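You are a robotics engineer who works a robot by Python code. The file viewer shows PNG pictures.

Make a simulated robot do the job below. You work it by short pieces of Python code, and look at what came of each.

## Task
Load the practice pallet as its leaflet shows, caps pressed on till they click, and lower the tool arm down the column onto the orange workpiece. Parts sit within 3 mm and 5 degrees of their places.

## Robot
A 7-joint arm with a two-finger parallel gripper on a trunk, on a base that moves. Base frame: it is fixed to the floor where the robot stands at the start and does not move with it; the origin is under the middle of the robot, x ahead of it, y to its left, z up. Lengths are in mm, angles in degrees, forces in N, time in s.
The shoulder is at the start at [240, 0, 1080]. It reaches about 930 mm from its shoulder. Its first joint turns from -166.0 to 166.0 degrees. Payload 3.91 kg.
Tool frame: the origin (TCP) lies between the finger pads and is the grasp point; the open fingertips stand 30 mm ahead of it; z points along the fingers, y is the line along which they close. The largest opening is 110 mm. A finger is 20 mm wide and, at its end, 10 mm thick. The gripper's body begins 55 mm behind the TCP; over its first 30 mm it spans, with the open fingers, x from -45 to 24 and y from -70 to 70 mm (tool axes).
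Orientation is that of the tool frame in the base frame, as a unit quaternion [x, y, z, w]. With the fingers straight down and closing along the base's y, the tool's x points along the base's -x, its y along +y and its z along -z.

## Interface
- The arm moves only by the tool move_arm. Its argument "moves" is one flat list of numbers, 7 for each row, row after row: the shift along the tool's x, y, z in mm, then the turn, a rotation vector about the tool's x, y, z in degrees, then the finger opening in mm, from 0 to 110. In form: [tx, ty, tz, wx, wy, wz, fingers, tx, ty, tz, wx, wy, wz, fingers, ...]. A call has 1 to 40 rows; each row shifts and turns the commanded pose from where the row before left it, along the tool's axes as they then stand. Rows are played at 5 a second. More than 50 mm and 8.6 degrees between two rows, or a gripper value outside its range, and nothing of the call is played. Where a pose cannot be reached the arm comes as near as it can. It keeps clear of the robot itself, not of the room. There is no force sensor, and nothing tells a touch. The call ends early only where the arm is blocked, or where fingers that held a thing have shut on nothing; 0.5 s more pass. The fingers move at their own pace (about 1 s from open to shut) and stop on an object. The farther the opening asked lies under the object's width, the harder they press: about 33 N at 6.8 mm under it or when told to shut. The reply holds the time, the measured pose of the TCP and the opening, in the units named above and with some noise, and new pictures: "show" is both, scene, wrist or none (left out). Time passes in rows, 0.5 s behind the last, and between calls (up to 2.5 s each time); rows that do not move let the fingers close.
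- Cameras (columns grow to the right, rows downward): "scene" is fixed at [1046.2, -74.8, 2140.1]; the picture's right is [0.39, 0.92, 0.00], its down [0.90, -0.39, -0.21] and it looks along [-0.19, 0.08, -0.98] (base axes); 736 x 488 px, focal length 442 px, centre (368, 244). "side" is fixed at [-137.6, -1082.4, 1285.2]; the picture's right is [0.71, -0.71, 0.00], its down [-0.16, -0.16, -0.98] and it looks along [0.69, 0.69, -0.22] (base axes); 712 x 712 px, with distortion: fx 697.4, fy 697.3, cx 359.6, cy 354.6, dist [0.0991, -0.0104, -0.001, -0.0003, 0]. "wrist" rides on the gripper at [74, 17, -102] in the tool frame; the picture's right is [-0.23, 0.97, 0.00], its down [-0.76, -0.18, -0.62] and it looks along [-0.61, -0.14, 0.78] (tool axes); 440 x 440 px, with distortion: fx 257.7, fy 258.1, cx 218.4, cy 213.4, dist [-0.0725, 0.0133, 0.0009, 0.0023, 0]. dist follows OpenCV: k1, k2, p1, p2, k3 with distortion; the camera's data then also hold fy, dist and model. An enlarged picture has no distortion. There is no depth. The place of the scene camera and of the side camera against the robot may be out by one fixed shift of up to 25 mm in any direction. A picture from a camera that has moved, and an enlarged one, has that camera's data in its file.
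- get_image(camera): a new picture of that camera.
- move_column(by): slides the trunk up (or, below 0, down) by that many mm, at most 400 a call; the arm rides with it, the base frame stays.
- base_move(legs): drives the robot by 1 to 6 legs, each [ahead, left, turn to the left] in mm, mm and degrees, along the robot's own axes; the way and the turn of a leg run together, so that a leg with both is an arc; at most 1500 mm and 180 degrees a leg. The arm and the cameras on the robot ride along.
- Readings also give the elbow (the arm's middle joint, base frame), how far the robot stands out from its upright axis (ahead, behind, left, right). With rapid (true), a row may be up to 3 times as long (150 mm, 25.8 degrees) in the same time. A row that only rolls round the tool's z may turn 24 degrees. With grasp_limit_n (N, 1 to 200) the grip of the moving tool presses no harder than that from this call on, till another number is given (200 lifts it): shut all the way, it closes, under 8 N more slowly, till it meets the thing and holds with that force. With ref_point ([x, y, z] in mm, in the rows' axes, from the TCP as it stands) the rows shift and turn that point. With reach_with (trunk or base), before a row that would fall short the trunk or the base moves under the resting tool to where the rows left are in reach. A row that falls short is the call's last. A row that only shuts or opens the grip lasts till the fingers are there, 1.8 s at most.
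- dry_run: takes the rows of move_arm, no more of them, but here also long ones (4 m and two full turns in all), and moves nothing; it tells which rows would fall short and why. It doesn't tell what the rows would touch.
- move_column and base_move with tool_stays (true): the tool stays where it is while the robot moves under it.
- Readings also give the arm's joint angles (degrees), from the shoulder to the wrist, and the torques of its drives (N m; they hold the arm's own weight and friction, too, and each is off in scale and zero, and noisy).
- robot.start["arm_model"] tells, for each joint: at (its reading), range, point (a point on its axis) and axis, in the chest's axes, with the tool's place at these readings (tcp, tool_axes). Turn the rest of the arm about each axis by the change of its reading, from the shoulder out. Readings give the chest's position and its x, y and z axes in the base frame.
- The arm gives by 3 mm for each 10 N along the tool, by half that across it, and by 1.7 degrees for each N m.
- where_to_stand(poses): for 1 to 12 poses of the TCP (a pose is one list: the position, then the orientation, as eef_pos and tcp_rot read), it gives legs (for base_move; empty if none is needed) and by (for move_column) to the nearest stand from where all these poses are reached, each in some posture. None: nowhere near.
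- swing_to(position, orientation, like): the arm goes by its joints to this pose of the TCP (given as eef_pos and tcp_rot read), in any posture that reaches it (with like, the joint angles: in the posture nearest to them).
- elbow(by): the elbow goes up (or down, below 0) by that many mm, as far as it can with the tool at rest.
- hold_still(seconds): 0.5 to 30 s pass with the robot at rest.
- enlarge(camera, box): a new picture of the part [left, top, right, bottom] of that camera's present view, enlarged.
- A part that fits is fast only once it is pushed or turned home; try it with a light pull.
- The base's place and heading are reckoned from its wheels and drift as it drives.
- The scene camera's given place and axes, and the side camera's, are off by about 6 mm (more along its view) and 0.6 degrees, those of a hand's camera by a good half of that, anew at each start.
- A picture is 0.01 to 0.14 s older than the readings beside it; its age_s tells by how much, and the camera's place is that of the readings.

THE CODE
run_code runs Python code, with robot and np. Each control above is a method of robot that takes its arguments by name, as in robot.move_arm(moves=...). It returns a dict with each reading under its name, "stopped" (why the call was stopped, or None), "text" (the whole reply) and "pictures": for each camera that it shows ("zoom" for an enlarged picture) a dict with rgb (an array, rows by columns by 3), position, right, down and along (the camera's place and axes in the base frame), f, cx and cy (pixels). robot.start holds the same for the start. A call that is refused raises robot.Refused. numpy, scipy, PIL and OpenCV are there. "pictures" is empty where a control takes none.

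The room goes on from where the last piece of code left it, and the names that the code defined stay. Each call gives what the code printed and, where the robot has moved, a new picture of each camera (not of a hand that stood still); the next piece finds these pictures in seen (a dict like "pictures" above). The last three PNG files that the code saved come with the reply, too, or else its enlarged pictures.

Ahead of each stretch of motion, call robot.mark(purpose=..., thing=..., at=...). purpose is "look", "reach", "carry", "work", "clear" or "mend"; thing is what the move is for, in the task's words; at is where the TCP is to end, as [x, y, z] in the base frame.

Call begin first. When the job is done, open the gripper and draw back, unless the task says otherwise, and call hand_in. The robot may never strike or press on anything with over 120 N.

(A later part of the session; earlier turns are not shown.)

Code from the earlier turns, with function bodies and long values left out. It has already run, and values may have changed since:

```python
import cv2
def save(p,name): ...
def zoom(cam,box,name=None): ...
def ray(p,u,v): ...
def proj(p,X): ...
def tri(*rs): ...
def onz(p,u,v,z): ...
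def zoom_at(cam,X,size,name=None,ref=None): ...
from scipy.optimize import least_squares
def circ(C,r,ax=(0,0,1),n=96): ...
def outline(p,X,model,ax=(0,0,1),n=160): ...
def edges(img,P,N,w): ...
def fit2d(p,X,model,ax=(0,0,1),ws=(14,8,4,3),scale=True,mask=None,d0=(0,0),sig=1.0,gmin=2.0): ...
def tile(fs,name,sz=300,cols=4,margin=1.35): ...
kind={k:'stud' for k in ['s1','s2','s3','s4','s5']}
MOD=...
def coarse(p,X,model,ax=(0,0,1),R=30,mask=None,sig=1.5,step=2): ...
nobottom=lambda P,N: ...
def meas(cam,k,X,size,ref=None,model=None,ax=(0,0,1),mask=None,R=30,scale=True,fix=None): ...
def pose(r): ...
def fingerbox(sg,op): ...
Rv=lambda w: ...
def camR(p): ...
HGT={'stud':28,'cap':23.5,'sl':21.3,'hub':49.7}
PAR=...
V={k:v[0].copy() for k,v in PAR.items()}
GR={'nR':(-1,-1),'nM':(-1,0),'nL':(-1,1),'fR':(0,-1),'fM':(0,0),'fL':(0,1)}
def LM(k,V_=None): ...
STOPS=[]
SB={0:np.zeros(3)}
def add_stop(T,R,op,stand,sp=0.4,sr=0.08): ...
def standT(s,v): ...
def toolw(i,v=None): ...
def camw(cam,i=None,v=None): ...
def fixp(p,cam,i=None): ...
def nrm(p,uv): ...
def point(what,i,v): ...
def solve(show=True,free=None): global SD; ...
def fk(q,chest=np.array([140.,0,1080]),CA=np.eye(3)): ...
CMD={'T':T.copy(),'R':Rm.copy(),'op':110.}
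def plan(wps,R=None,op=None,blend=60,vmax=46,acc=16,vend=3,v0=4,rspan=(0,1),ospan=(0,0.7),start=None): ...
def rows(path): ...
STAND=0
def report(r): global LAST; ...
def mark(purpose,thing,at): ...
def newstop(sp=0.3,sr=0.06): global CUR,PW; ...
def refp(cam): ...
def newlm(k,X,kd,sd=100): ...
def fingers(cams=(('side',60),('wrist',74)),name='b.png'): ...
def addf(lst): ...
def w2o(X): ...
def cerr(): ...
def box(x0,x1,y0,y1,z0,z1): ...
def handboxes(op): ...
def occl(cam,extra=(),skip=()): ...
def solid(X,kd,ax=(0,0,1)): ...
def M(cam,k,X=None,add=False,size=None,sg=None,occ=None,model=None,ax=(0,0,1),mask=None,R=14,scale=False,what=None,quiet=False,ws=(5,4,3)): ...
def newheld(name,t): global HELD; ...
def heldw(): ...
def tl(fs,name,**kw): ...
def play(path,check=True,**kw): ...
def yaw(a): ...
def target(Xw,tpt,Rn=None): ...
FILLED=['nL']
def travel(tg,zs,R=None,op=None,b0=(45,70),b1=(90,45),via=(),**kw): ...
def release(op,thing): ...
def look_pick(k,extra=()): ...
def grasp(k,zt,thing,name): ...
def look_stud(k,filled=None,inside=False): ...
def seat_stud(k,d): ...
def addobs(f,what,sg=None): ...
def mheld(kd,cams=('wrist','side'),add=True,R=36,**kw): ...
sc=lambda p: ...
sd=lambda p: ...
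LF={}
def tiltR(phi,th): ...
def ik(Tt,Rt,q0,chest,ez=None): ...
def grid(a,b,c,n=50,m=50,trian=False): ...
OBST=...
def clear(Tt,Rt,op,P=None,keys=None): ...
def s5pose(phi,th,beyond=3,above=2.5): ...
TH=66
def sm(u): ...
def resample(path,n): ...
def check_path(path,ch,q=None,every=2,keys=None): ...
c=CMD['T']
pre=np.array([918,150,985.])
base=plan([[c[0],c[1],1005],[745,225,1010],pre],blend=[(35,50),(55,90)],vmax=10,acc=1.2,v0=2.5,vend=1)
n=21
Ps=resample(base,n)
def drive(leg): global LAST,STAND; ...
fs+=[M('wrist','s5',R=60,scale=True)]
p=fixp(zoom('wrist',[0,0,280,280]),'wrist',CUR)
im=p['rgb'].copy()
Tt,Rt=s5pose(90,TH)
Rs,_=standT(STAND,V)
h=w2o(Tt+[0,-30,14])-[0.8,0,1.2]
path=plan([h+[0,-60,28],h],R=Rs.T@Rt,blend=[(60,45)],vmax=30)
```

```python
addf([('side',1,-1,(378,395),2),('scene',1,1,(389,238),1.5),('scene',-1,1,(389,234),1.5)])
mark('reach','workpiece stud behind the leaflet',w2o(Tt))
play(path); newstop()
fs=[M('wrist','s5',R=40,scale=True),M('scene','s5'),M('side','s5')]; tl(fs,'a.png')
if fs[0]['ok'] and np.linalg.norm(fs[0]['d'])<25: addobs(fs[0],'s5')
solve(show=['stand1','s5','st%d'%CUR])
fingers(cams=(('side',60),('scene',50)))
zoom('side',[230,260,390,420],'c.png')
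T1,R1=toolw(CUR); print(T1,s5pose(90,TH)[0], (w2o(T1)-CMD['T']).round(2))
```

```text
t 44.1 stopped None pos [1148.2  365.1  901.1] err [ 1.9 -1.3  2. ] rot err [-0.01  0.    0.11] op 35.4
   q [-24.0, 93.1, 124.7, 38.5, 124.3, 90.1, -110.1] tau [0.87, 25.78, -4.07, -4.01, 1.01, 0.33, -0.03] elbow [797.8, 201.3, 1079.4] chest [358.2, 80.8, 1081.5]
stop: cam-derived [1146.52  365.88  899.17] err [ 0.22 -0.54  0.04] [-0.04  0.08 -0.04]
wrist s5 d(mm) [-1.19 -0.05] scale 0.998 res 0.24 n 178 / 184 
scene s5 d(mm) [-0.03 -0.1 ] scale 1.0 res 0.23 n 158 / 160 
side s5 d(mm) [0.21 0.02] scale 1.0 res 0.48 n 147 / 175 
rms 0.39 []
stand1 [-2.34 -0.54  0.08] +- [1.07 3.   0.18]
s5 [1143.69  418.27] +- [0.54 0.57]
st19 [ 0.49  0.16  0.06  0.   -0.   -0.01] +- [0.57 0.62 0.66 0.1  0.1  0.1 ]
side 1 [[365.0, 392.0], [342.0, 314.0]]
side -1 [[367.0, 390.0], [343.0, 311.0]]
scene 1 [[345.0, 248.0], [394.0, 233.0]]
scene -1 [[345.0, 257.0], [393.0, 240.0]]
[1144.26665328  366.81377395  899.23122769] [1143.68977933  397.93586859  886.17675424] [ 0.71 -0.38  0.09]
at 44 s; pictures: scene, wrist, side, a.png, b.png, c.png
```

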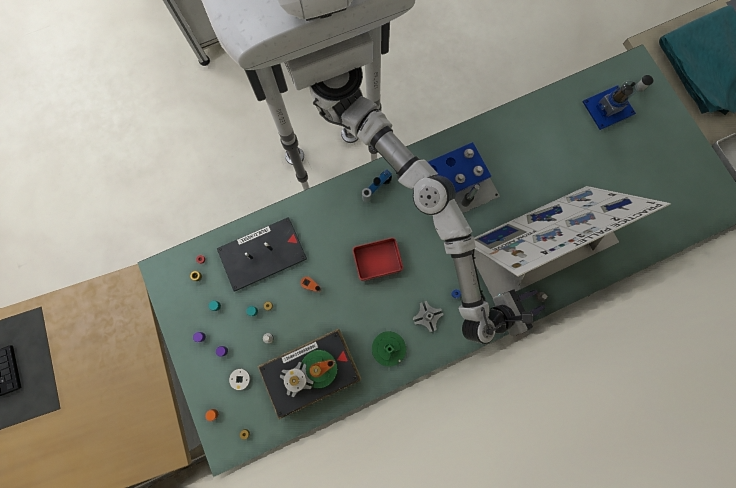

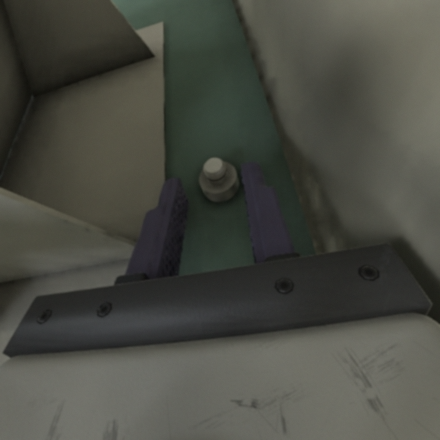

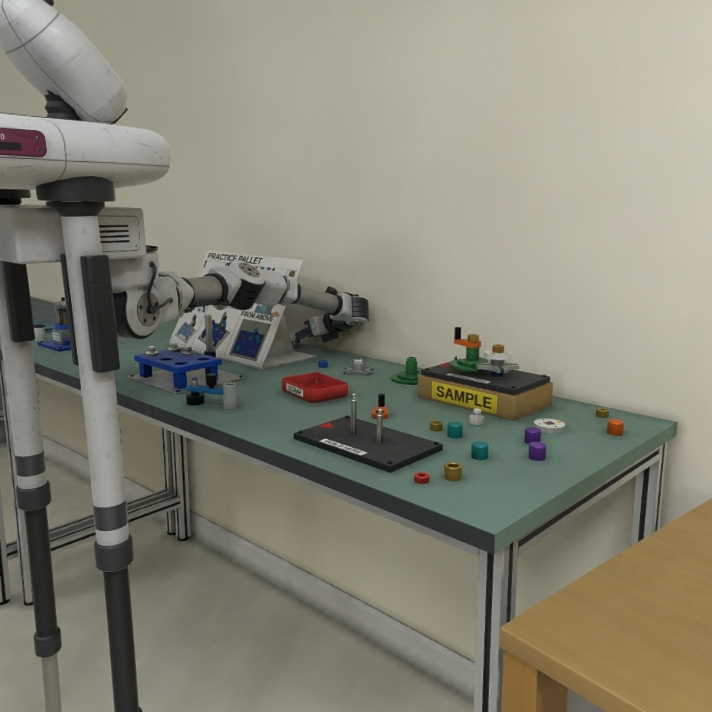

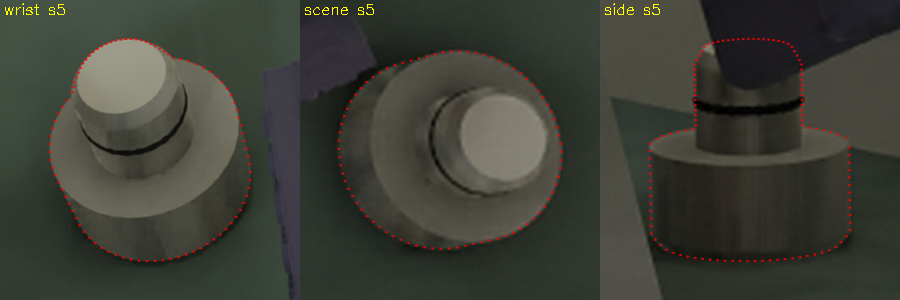

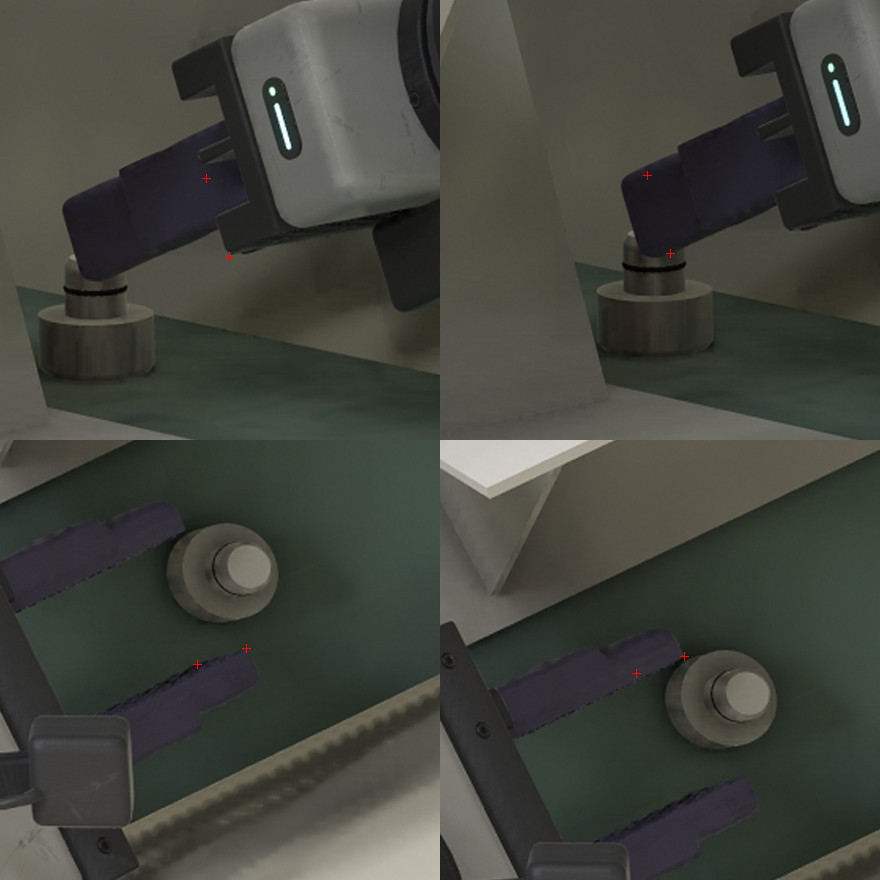

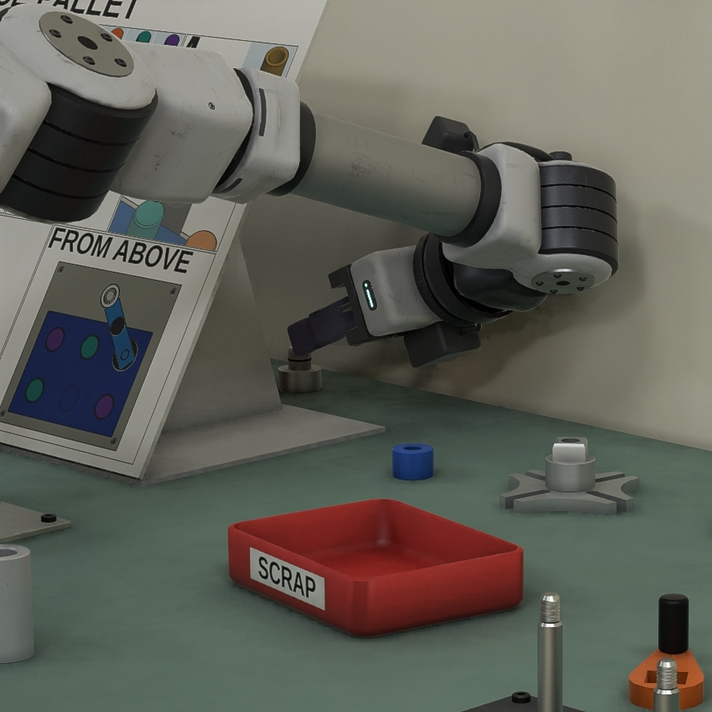

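```python
Tt,Rt=s5pose(90,TH,beyond=4,above=2.5)
g=target(Tt,np.zeros(3)); mark('reach','workpiece stud behind the leaflet',g)
play(plan([g],acc=8,vmax=15)); newstop()
fs=[M('wrist','s5',R=40,scale=True,add=True),M('scene','s5'),M('side','s5')]
solve(show=['st%d'%CUR]); T1,R1=toolw(CUR); print(T1-Tt)
fingers(cams=(('side',60),('scene',50))); tl(fs,'a.png',margin=1.8)
```

```text
t 45.3 stopped None pos [1149.   396.5  888.6] err [ 3.2 -2.   2.5] rot err [-0.06  0.09  0.26] op 35.4
   q [-24.2, 90.6, 125.3, 32.8, 125.0, 85.9, -107.6] tau [0.44, 26.03, -3.5, -4.14, 1.08, 0.35, -0.11] elbow [798.8, 201.9, 1063.9] chest [358.2, 80.8, 1081.5]
stop: cam-derived [1148.2   396.39  886.51] err [ 2.44 -2.14  0.43] [-0.09  0.06 -0.1 ]
wrist s5 d(mm) [0.42 1.47] scale 1.0025 res 0.24 n 172 / 176 
scene s5 d(mm) [-0.04 -0.06] scale 1.0 res 0.23 n 132 / 132 
side s5 d(mm) [0.13 0.2 ] scale 1.0 res 0.27 n 88 / 113 
rms 0.39 []
st20 [-0.09  0.8   0.55  0.01  0.    0.  ] +- [0.46 0.56 0.67 0.1  0.1  0.1 ]
[ 1.50191745 -0.44430996  0.88126758]
side 1 [[366.0, 398.0], [344.0, 321.0]]
side -1 [[368.0, 396.0], [345.0, 318.0]]
scene 1 [[345.0, 251.0], [394.0, 235.0]]
scene -1 [[344.0, 251.0], [392.0, 234.0]]
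at 45 s; pictures: scene, wrist, side, b.png, a.png
```

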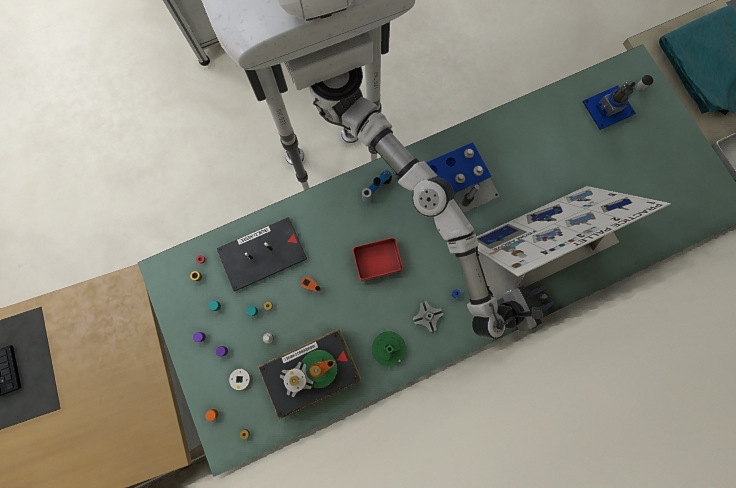

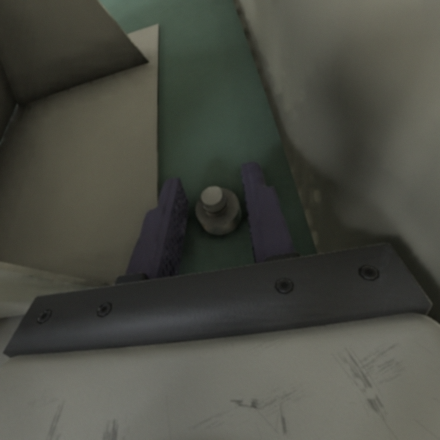

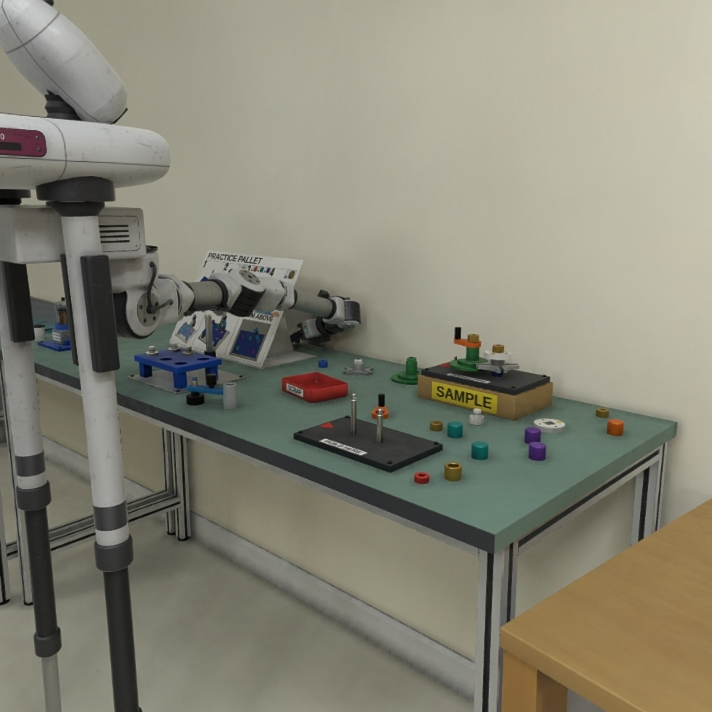

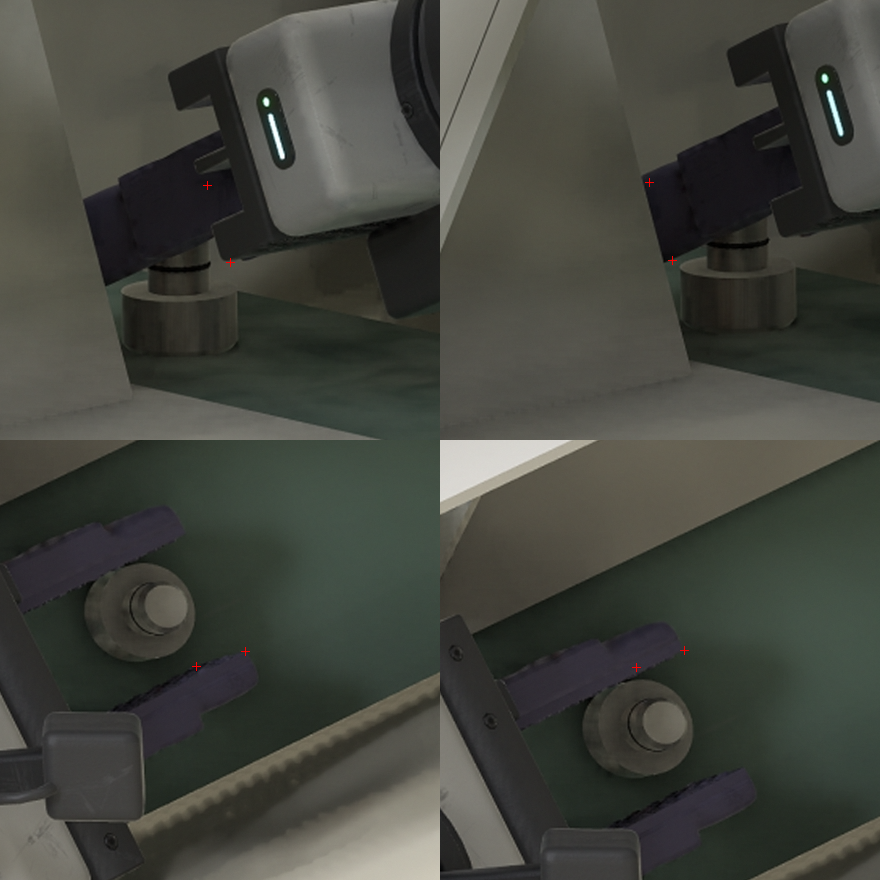

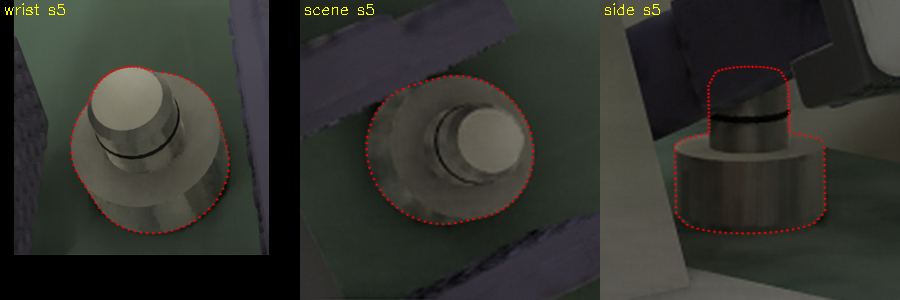

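```python
g=CMD['T']+[-1,0.5,-1]; play([(g,CMD['R'],28.),(g,CMD['R'],0.)]); newstop()
assert 11<LAST['opening']<16
T1,R1=toolw(CUR); t=R1.T@(LM('s5')-T1); print(t); newheld('h5',t); PAR['h5']=(PAR['h5'][0],np.array([1.2,0.15,1.2])); AXT=R1.T@np.array([0,0,1.])
fs=mheld('stud',cams=('wrist','scene','side'))
c=CMD['T']; out=np.array([1105,245,985.]); mark('carry','workpiece stud',w2o(LM('fR'))+[0,-20,30])
path=plan([c+[0,-30,35],c+[0,-100,75],out],blend=[25,40],vmax=35,acc=10)
check_path(path,np.array(LAST['chest position']),keys=['board','rib','col'],every=1)
play(path); newstop()
fs+=mheld('stud',cams=('wrist','scene','side')); solve(show=['h5','stand1']); tl(fs,'a.png',cols=3,margin=1.6)
print({k:LM(k).round(0).tolist() for k in ('o','s4','t1','t2','p1','p2','sl','col','hub','knob','nip')})
```

```text
t 46.2 stopped None pos [1146.3  398.1  889.1] err [ 1.5 -0.9  4. ] rot err [-0.01  0.    0.11] op 13.6
   q [-24.5, 90.7, 125.4, 33.4, 125.0, 86.0, -107.9] tau [0.9, 25.59, -3.62, -4.51, 1.06, 0.27, -0.05] elbow [798.8, 204.2, 1062.3] chest [358.2, 80.9, 1081.4]
stop: cam-derived [1146.42  397.58  885.5 ] err [ 1.66 -1.46  0.42] [-0.09  0.01 -0.02]
[-0.49929947  0.12649087 21.39133663]
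wrist stud d(mm) [0.19 0.23] scale 0.9957 res 0.2 n 47 / 50 
scene stud d(mm) [0.4  0.68] scale 1.0 res 0.03 n 36 / 34 
side stud d(mm) [ 0.75 -0.  ] scale 1.0 res 0.25 n 90 / 109 
0 [1145.  394.  891.] [ -28.   85.  103.   37.  147.   92. -104.] 0.0 {'board': (92, 7, 41), 'rib': (16, 0, 119), 'col': (263, 0, 57), 'table': 20}
1 [1145.  384.  903.] [ -29.   86.  102.   39.  148.   94. -104.] 0.0 {'board': (88, 0, 46), 'rib': (27, 0, 123), 'col': (263, 0, 58), 'table': 32}
2 [1145.  366.  920.] [ -29.   87.  101.   42.  148.   98. -104.] 0.0 {'board': (79, 0, 57), 'rib': (42, 5, 132), 'col': (263, 0, 61), 'table': 49}
3 [1145.  340.  936.] [ -28.   88.  100.   45.  148.  101. -104.] 0.0 {'board': (71, 0, 74), 'rib': (50, 4, 145), 'col': (266, 0, 68), 'table': 66}
4 [1143.  313.  952.] [ -27.   90.   99.   48.  147.  105. -105.] 0.0 {'board': (67, 0, 88), 'rib': (62, 4, 159), 'col': (269, 0, 76), 'table': 81}
5 [1135.  289.  964.] [ -28.   90.   97.   52.  147.  110. -106.] 0.0 {'board': (64, 0, 100), 'rib': (73, 4, 169), 'col': (269, 0, 78), 'table': 94}
6 [1124.  271.  973.] [ -29.   91.   96.   57.  147.  113. -107.] 0.0 {'board': (67, 0, 108), 'rib': (81, 4, 175), 'col': (266, 0, 77), 'table': 103}
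7 [1114.  258.  979.] [ -29.   93.   99.   61.  143.  115. -110.] 0.7 {'board': (73, 0, 116), 'rib': (89, 4, 182), 'col': (263, 0, 83), 'table': 109}
8 [1108.  249.  983.] [ -29.   96.  102.   63.  137.  115. -113.] 1.6 {'board': (78, 6, 124), 'rib': (95, 4, 189), 'col': (262, 0, 94), 'table': 113}
9 [1105.  245.  985.] [ -29.   97.  104.   64.  135.  115. -114.] 1.9 {'board': (80, 6, 128), 'rib': (98, 4, 192), 'col': (262, 0, 99), 'table': 114}
t 48.6 stopped None pos [1106.6  242.5  988.2] err [ 1.6 -2.5  3.2] rot err [-0.01  0.    0.11] op 13.5
   q [-25.5, 105.7, 118.9, 63.8, 118.5, 108.3, -119.4] tau [0.82, 23.03, -6.41, -4.04, 0.89, 0.51, -0.05] elbow [787.6, 203.7, 1161.5] chest [358.2, 80.8, 1081.5]
stop: cam-derived [1105.45  242.91  986.27] err [ 0.45 -2.09  1.27] [-0.03  0.02 -0.07]
wrist stud d(mm) [0.18 0.28] scale 0.993 res 0.2 n 46 / 48 
scene stud d(mm) [0.44 1.04] scale 1.0 res 0.03 n 38 / 38 
side stud d(mm) [0.39 1.2 ] scale 1.0 res 0.31 n 106 / 117 
rms 0.39 []
h5 [-1.05  0.04 21.65] +- [0.34 0.12 0.6 ]
stand1 [-1.89 -0.42  0.11] +- [0.94 2.71 0.17]
{'o': [1076.0, -560.0, 872.0], 's4': [944.0, -349.0, 876.0], 't1': [799.0, -458.0, 872.0], 't2': [855.0, -364.0, 872.0], 'p1': [865.0, -526.0, 872.0], 'p2': [927.0, -480.0, 872.0], 'sl': [696.0, -480.0, 870.0], 'col': [799.0, 341.0, 994.0], 'hub': [667.0, 71.0, 898.0], 'knob': [650.0, 112.0, 914.0], 'nip': [634.0, 149.0, 904.0]}
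at 49 s; pictures: scene, wrist, side, a.png
```

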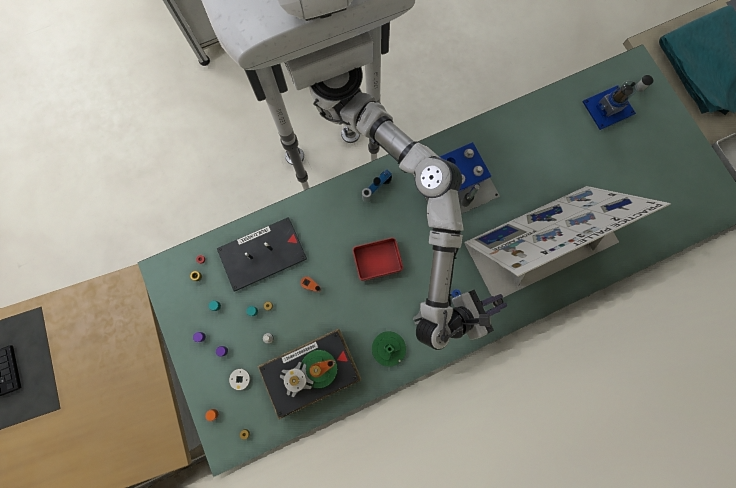

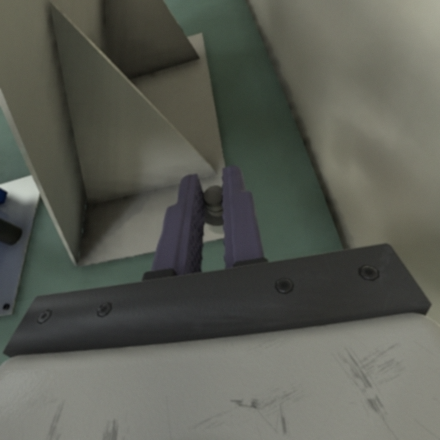

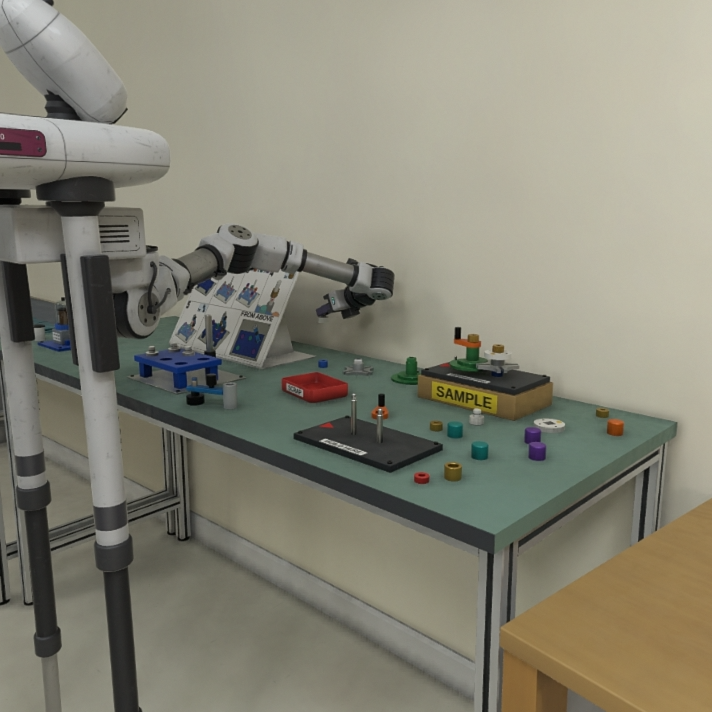

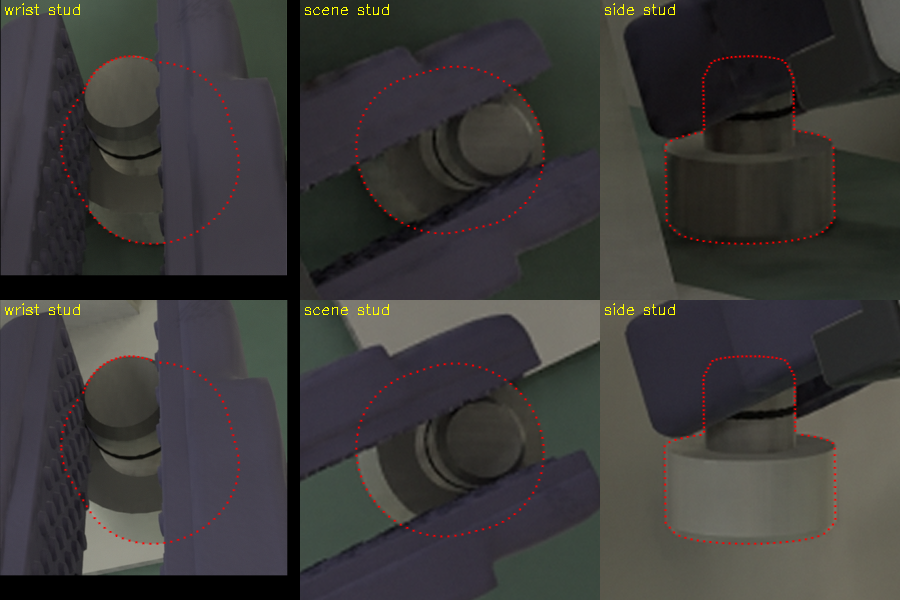

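```python
r=robot.base_move(legs=[[2,-313,0]],tool_stays=True); print(r['text'])
prev=V['stand1'].copy(); STAND=2; SB[2]=np.array(r['robot x, y, heading']); PAR['stand2']=(prev,np.array([8,8,0.7])); V['stand2']=prev.copy(); report(r)
newstop()
fs=mheld('stud',cams=('scene','side'),add=False,R=60); tl(fs,'a.png',margin=2)
fingers(cams=(('side',60),('scene',50)))
```

```text
time: 55.5
eef_pos: [1109.4, 236.9, 987.0]
tcp_rot: [0.594, 0.592, 0.386, -0.385]
opening: 13.5
joint angles: [-38.6, 98.9, 123.2, 34.8, 124.7, 77.1, -95.8]
joint torques: [0.9, 25.77, -4.0, -4.14, 1.1, 0.02, -0.09]
elbow: [758.1, -36.8, 1116.6]
trunk travel left (down, up): [-596.0, 87.0]
robot x, y, heading: [218.4, -235.8, -0.1]
stands out: [942.0, 340.0, 509.0, 340.0]
chest position: [360.2, -237.2, 1080.4]
chest axes: [[1.0, -0.004, 0.0], [0.004, 1.0, -0.0003], [0.0, 0.0003, 1.0]]
t 55.5 stopped None pos [1109.4  236.9  987. ] err [ 4.4 -8.1  2. ] rot err [ 0.05  0.02 -0.07] op 13.5
   q [-38.6, 98.9, 123.2, 34.8, 124.7, 77.1, -95.8] tau [0.9, 25.77, -4.0, -4.14, 1.1, 0.02, -0.09] elbow [758.1, -36.8, 1116.6] chest [360.2, -237.2, 1080.4]
stop: cam-derived [1108.    237.04  986.69] err [ 3.   -7.96  1.69] [-0.04  0.13 -0.22]
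scene stud d(mm) [ 2.72 -3.98] scale 1.0 res 0.17 n 38 / 38 
side stud d(mm) [-4.91 -0.46] scale 1.0 res 0.29 n 93 / 119 
side 1 [[369.0, 396.0], [344.0, 312.0]]
side -1 [[366.0, 392.0], [341.0, 308.0]]
scene 1 [[344.0, 250.0], [390.0, 234.0]]
scene -1 [[343.0, 257.0], [390.0, 239.0]]
at 55 s; pictures: scene, wrist, side, a.png, b.png
```

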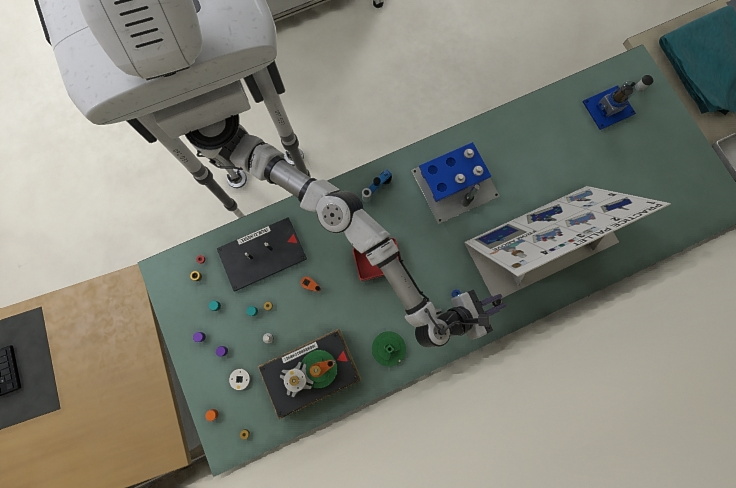

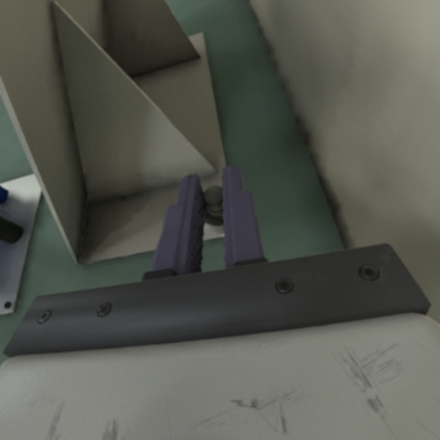

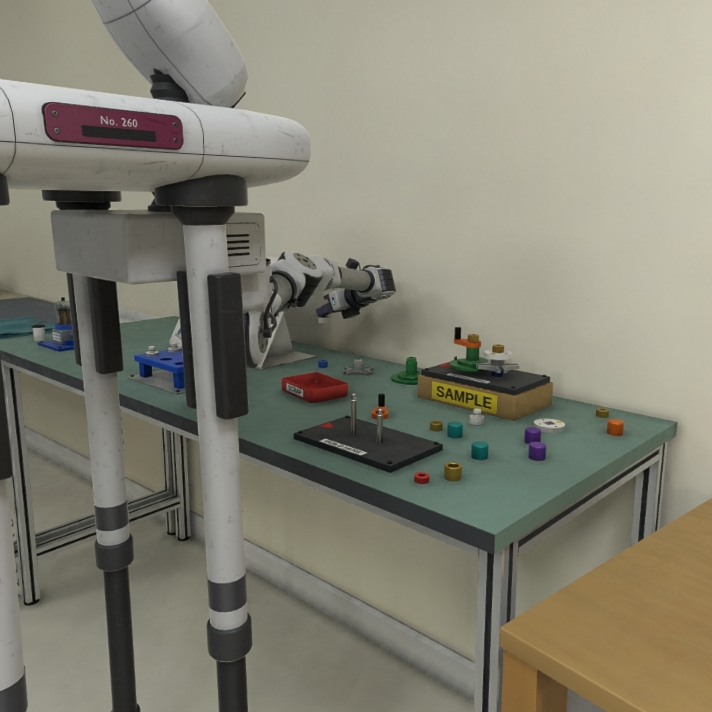

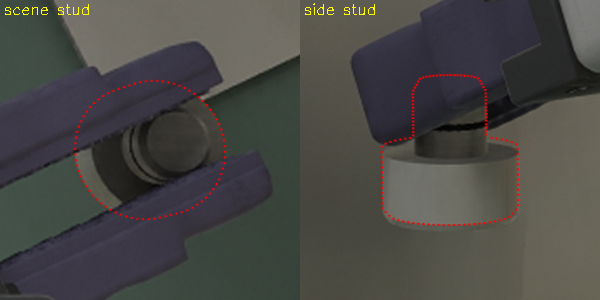

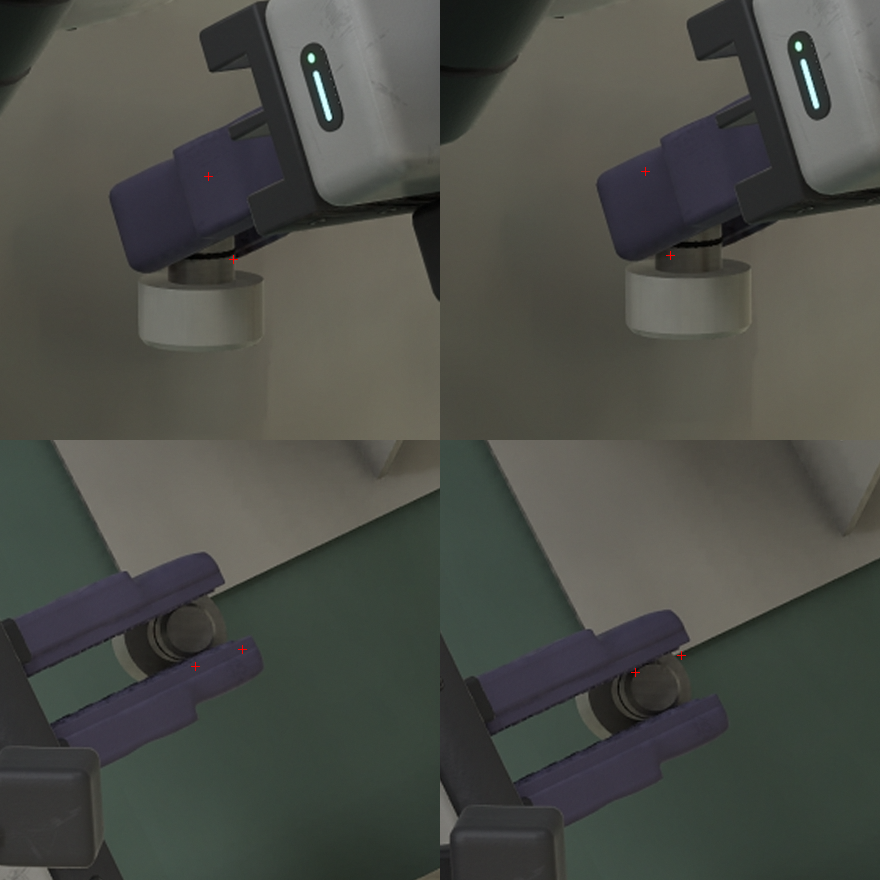

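```python
MOD['seated']=[[(6.2,0),(7.5,-2.4),(7.5,-14)],[(14,-14),(14,-21)]]
PAR['seatz']=(np.array([21.]),0.3);V['seatz']=np.array([21.])
def LM(k,V_=None):
    v=V_ or V
    if k in GR or k=='col':
        d=v['colrel'] if k=='col' else np.array([GR[k][0],GR[k][1],0.])*v['pitch'][0]
        a=np.radians(v['pal'][3]);c_,s_=np.cos(a),np.sin(a)
        return v['pal'][:3]+np.array([c_*d[0]-s_*d[1],s_*d[0]+c_*d[1],d[2]])
    if kind[k]=='seated': return np.array([v[k][0],v[k][1],v['pal'][2]+v['seatz'][0]])
    if len(v[k])==2: return np.array([v[k][0],v[k][1],v['zt'][0]+HGT[kind[k]]])
    return v[k]
f=M('side','stud',X=heldw(),model=MOD['stud'],R=60,mask=nobottom); print(f['d'])
addobs(fs[0],('h','h5'),sg=0.5/1400); addobs(f,('h','h5'),sg=0.5/1400)
fs=[f]
for k in FILLED:
    newlm('S'+k,LM(k)[:2],'seated',sd=2); fs.append(M('scene','S'+k,add=True))
    if k!='fM': fs.append(M('side','S'+k,add=True))
solve(show=['stand2','seatz','SnL','SfL','SfM']); tl(fs,'a.png',sz=220,cols=6)
for k in FILLED: print(k,(LM('S'+k)-LM(k)).round(2))
CMD['T']=np.array([1107.7,238.5,985.]); STOPS[CUR]['cmd']=CMD['T'].copy()
p=fixp(zoom('side',[300,250,410,360],'b.png'),'side'); PB=p
```

```text
side stud d(mm) [-4.89  0.66] scale 1.0 res 0.28 n 67 / 63 
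[-21.80931044   2.93875244]
scene SnL d(mm) [-0.29  0.34] scale 1.0 res 0.25 n 155 / 160 
side SnL d(mm) [ 0.56 -0.01] scale 1.0 res 0.27 n 221 / 226 
scene SfL d(mm) [-0.51 -0.11] scale 1.0 res 0.28 n 146 / 160 
side SfL d(mm) [-0.06  0.03] scale 1.0 res 0.26 n 217 / 226 
scene SfM d(mm) [-0.63 -0.18] scale 1.0 res 0.25 n 132 / 160 
rms 0.38 []
stand2 [-2.57  0.82  0.31] +- [3.4  5.89 0.38]
seatz [21.04] +- [0.17]
SnL [678.06 397.58] +- [0.31 0.34]
SfL [737.46 399.3 ] +- [0.32 0.34]
SfM [739.03 339.26] +- [0.32 0.32]
nL [ 0.27 -0.45 21.04]
fL [-0.28 -0.4  21.04]
fM [-0.39 -0.5  21.04]
at 55 s; pictures: a.png, b.png
```

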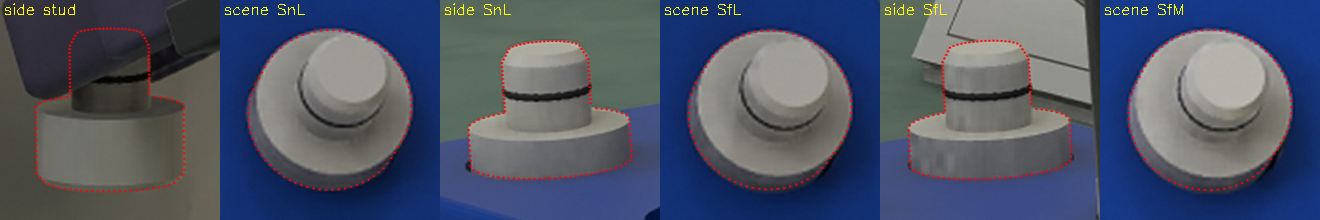

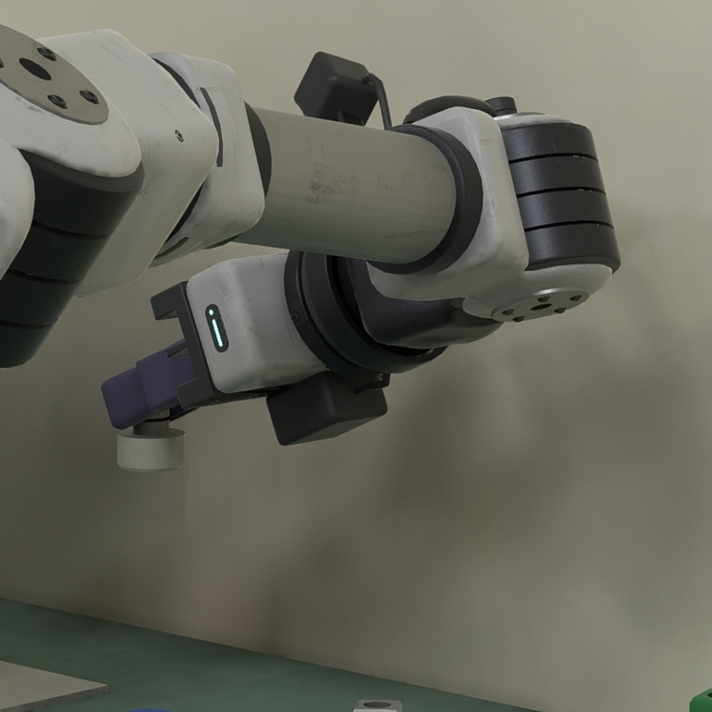

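```python
T1,R1=toolw(CUR)
def f_(x):
    B=np.array([[x[0],-x[1],x[2]],[x[0],-x[1],x[3]],[x[0],x[1],x[3]]]); return (proj(PB,T1+B@R1.T)-np.array([[281,446],[333,425],[388,413]])).ravel()
s=least_squares(f_,[-50,20,-60,-100]); print(s.x,s.fun)
def handboxes(op):
    o=op/2; B=[box(-25,25,-71,71,-80,-54),box(-26,24,-66,66,-110,-75)]
    for s in(1,-1): B+=[box(-10.3,10.3,s*o,s*(o+10.8),0,30.3),box(-11.5,11.5,s*o,s*(o+16.5),-55,3)]
    return B+[box(-52,-24,-26,26,-115,-58)]
OBST['pallet']=grid(LM('nR')+[-30,-30,0],LM('fR')+[30,-30,0],LM('nL')+[-30,30,0],20,30)
OBST['tray']=grid(np.array([780,-40,882.]),np.array([930,-40,882.]),np.array([780,130,882.]),15,15)
Rs,_=standT(STAND,V); Rn=Rs.T@tiltR(90,TH); ERR=np.array([1.2,-1.5,1.5])
tg=w2o(LM('fR')+[0,0,10+28])-Rn@V[HELD]-ERR
path=plan([[900,205,985],[tg[0],225,985],tg+[0,0,25],tg],R=Rn,blend=[100,(70,25),(15,18)])
check_path(path+[(tg-[0,0,17],Rn,36)],np.array(LAST['chest position']),keys=['board','col','arm','pallet','tray'],every=1)
```

```text
[-44.88936558  15.41133888 -60.31256176 -91.75794369] [ 0.27247894  0.59796623 -0.45978616 -1.7635166   0.19306245  1.18734553]
0 [1096.  237.  985.] [-45.  92.  99.  42. 148.  85. -92.] 0.0 {'board': (76, 5, 183), 'col': (254, 0, 280), 'arm': (362, 0, 144), 'pallet': (270, 0, 246), 'tray': (145, 0, 144), 'table': 112}
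1 [1069.  232.  985.] [-52.  92.  96.  55. 151.  91. -95.] 0.0 {'board': (56, 4, 184), 'col': (235, 0, 257), 'arm': (335, 0, 130), 'pallet': (246, 0, 221), 'tray': (129, 0, 146), 'table': 112}
2 [1027.  225.  985.] [-61.  92.  95.  70. 152.  97. -97.] 0.0 {'board': (30, 4, 189), 'col': (208, 0, 238), 'arm': (295, 0, 114), 'pallet': (211, 0, 196), 'tray': (106, 6, 148), 'table': 112}
3 [982. 218. 985.] [-69.  92.  94.  83. 152. 101. -99.] 0.0 {'board': (31, 2, 201), 'col': (173, 4, 232), 'arm': (253, 0, 111), 'pallet': (178, 0, 181), 'tray': (83, 6, 137), 'table': 112}
4 [936. 213. 985.] [ -76.   92.   93.   94.  153.  105. -101.] 0.0 {'board': (47, 2, 216), 'col': (138, 4, 235), 'arm': (212, 0, 113), 'pallet': (150, 0, 178), 'tray': (80, 6, 131), 'table': 112}
5 [890. 211. 985.] [ -83.   92.   93.  103.  153.  107. -102.] 0.0 {'board': (76, 2, 233), 'col': (108, 4, 245), 'arm': (174, 0, 116), 'pallet': (113, 4, 181), 'tray': (79, 6, 131), 'table': 112}
6 [845. 213. 985.] [ -90.   92.   93.  111.  153.  108. -102.] 0.0 {'board': (109, 2, 251), 'col': (87, 4, 254), 'arm': (135, 0, 119), 'pallet': (78, 4, 188), 'tray': (80, 6, 131), 'table': 112}
7 [799. 218. 985.] [ -97.   92.   93.  118.  153.  107. -102.] 0.0 {'board': (144, 2, 270), 'col': (79, 2, 252), 'arm': (104, 0, 129), 'pallet': (59, 4, 198), 'tray': (81, 6, 131), 'table': 112}
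8 [759. 228. 984.] [-104.   92.   93.  123.  154.  105. -101.] 0.0 {'board': (176, 2, 286), 'col': (74, 2, 246), 'arm': (87, 8, 124), 'pallet': (57, 4, 206), 'tray': (82, 6, 131), 'table': 111}
9 [745. 251. 977.] [-107.   91.   94.  121.  156.  101.  -99.] 0.0 {'board': (172, 0, 277), 'col': (61, 2, 225), 'arm': (77, 8, 109), 'pallet': (50, 4, 184), 'tray': (86, 6, 127), 'table': 104}
10 [745. 258. 959.] [-107.   90.   96.  120.  158.   99. -100.] 0.0 {'board': (161, 0, 265), 'col': (55, 2, 214), 'arm': (65, 8, 93), 'pallet': (33, 4, 167), 'tray': (73, 6, 110), 'table': 86}
11 [745. 258. 951.] [-107.   89.   97.  120.  159.   99. -100.] 0.0 {'board': (157, 0, 262), 'col': (55, 2, 213), 'arm': (59, 8, 85), 'pallet': (24, 4, 162), 'tray': (65, 6, 102), 'table': 78}
12 [745. 258. 934.] [-107.   88.   99.  119.  160.   99. -102.] 0.0 {'board': (150, 0, 256), 'col': (48, 2, 211), 'arm': (47, 8, 70), 'pallet': (7, 4, 153), 'tray': (50, 6, 86), 'table': 61}
at 55 s; pictures: none, as the robot has not moved
```

```python
path=plan([[960,185,985],[tg[0],225,985],tg+[0,0,25],tg],R=Rn,blend=[100,(70,25),(15,18)])
mark('carry','workpiece stud',tg-[0,0,17]); play(path); newstop()
CAPPED={}
def pallet_marks(extra_occ=(),R=30,skip=()):
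    fs=[]; tall={j:(solid(LM('S'+j),'seated')+(solid(LM('C'+j),'cap') if j in CAPPED else [])) for j in FILLED if 'S'+j in V}
    tall['col']=[np.vstack([circ(LM('col'),8,n=24),circ(LM('col')-[0,0,90],8,n=24)])]
    o=camw('wrist',CUR)[0]
    def others(j):
        dj=np.linalg.norm((LM(j)-o)[:2]); return [s for k,ss in tall.items() if k!=j and np.linalg.norm((LM(k)-o)[:2])<dj for s in ss]
    for j in GR:
        if j in skip: continue
        k=j if j not in FILLED else ('C'+j if j in CAPPED else 'S'+j)
        if k in kind: fs.append(M('wrist',k,occ=occl('wrist',list(extra_occ)+others(j)),add=True,R=R,quiet=True))
    if 'col' not in skip and (LM('col')-o)@refp('wrist')['along']>40:
        ref=refp('wrist'); uv=proj(ref,LM('col'))
        if (uv>15).all() and (uv<425).all():
            dn=proj(ref,LM('col')-[0,0,20])-uv; dn/=np.linalg.norm(dn)
            fs.append(M('wrist','col',occ=occl('wrist',extra_occ),add=True,R=R,quiet=True,mask=lambda P,N:N@dn<0.3))
    fs=[f for f in fs if f]; print('marks',[(f['k'],f['d'].round(0).tolist(),f['n'],f['nv'],bool(f['ok'])) for f in fs]); return fs
def look_stud(k,inside=False,cams=('wrist','scene')):
    for R_ in (45,12):
        fs=[] if inside else mheld('stud',cams=cams,R=R_)
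        fs+=pallet_marks(solid(heldw(),'stud'),R=R_,skip=[k] if inside else [])
        solve(show=['stand2','pal',HELD,'st%d'%CUR] if R_==12 else False)
    tl(fs,'a.png',sz=220,cols=5)
    d=heldw()-[0,0,28]-LM(k); print('stud bottom - pocket',d.round(2),'ERR',(w2o(toolw(CUR)[0])-CMD['T']).round(2))
    a=zoom_at('wrist',LM(k),90,ref=refp('wrist'))['rgb']; b=zoom_at('scene',LM(k)+[0,0,10],40,ref=refp('scene'))['rgb']
    save(np.hstack([a,b[24:464,148:588]]),'b.png'); return d
d=look_stud('fR')
```

```text
t 58.4 stopped None pos [745.3 257.1 954. ] err [ 0.2 -1.2  3.3] rot err [0.05 0.02 0.13] op 13.5
   q [-103.6, 107.4, 107.7, 120.2, 146.2, 90.9, -116.5] tau [1.01, 16.28, -8.94, -1.76, 0.97, 0.49, -0.1] elbow [412.3, 107.0, 1176.6] chest [360.7, -236.8, 1080.0]
stop: cam-derived [745.45 257.55 952.02] err [ 0.39 -0.71  1.29] [-0.08  0.06 -0.02]
wrist stud d(mm) [0.04 0.04] scale 1.0021 res 0.15 n 48 / 49 
scene stud hidden
marks [('nR', [13.0, -2.0], 86, 92, True), ('nM', [11.0, -1.0], 160, 160, True), ('SnL', [11.0, 0.0], 198, 202, True), ('SfM', [12.0, -1.0], 152, 172, True), ('SfL', [11.0, 0.0], 185, 200, True), ('col', [14.0, 0.0], 95, 128, True)]
rms 0.37 []
wrist stud d(mm) [-0.02 -0.  ] scale 1.0019 res 0.04 n 49 / 49 
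scene stud hidden
marks [('nR', [-0.0, -0.0], 86, 86, True), ('nM', [0.0, 0.0], 160, 160, True), ('SnL', [1.0, 0.0], 199, 203, True), ('SfM', [0.0, -0.0], 153, 168, True), ('SfL', [0.0, -0.0], 183, 200, True), ('col', [1.0, -0.0], 95, 128, True)]
rms 0.38 []
stand2 [-3.01  0.08  0.35] +- [1.17 1.41 0.11]
pal [739.4  339.71 904.3    1.59] +- [0.26 0.24 0.36 0.06]
h5 [-1.16  0.05 21.77] +- [0.32 0.11 0.57]
st24 [-0.59  0.06  0.42  0.04  0.03  0.01] +- [0.58 0.65 0.3  0.08 0.07 0.09]
stud bottom - pocket [-2.26  0.57 10.21] ERR [-0.2  -0.65  1.71]
at 58 s; pictures: scene, wrist, side, a.png, b.png
```

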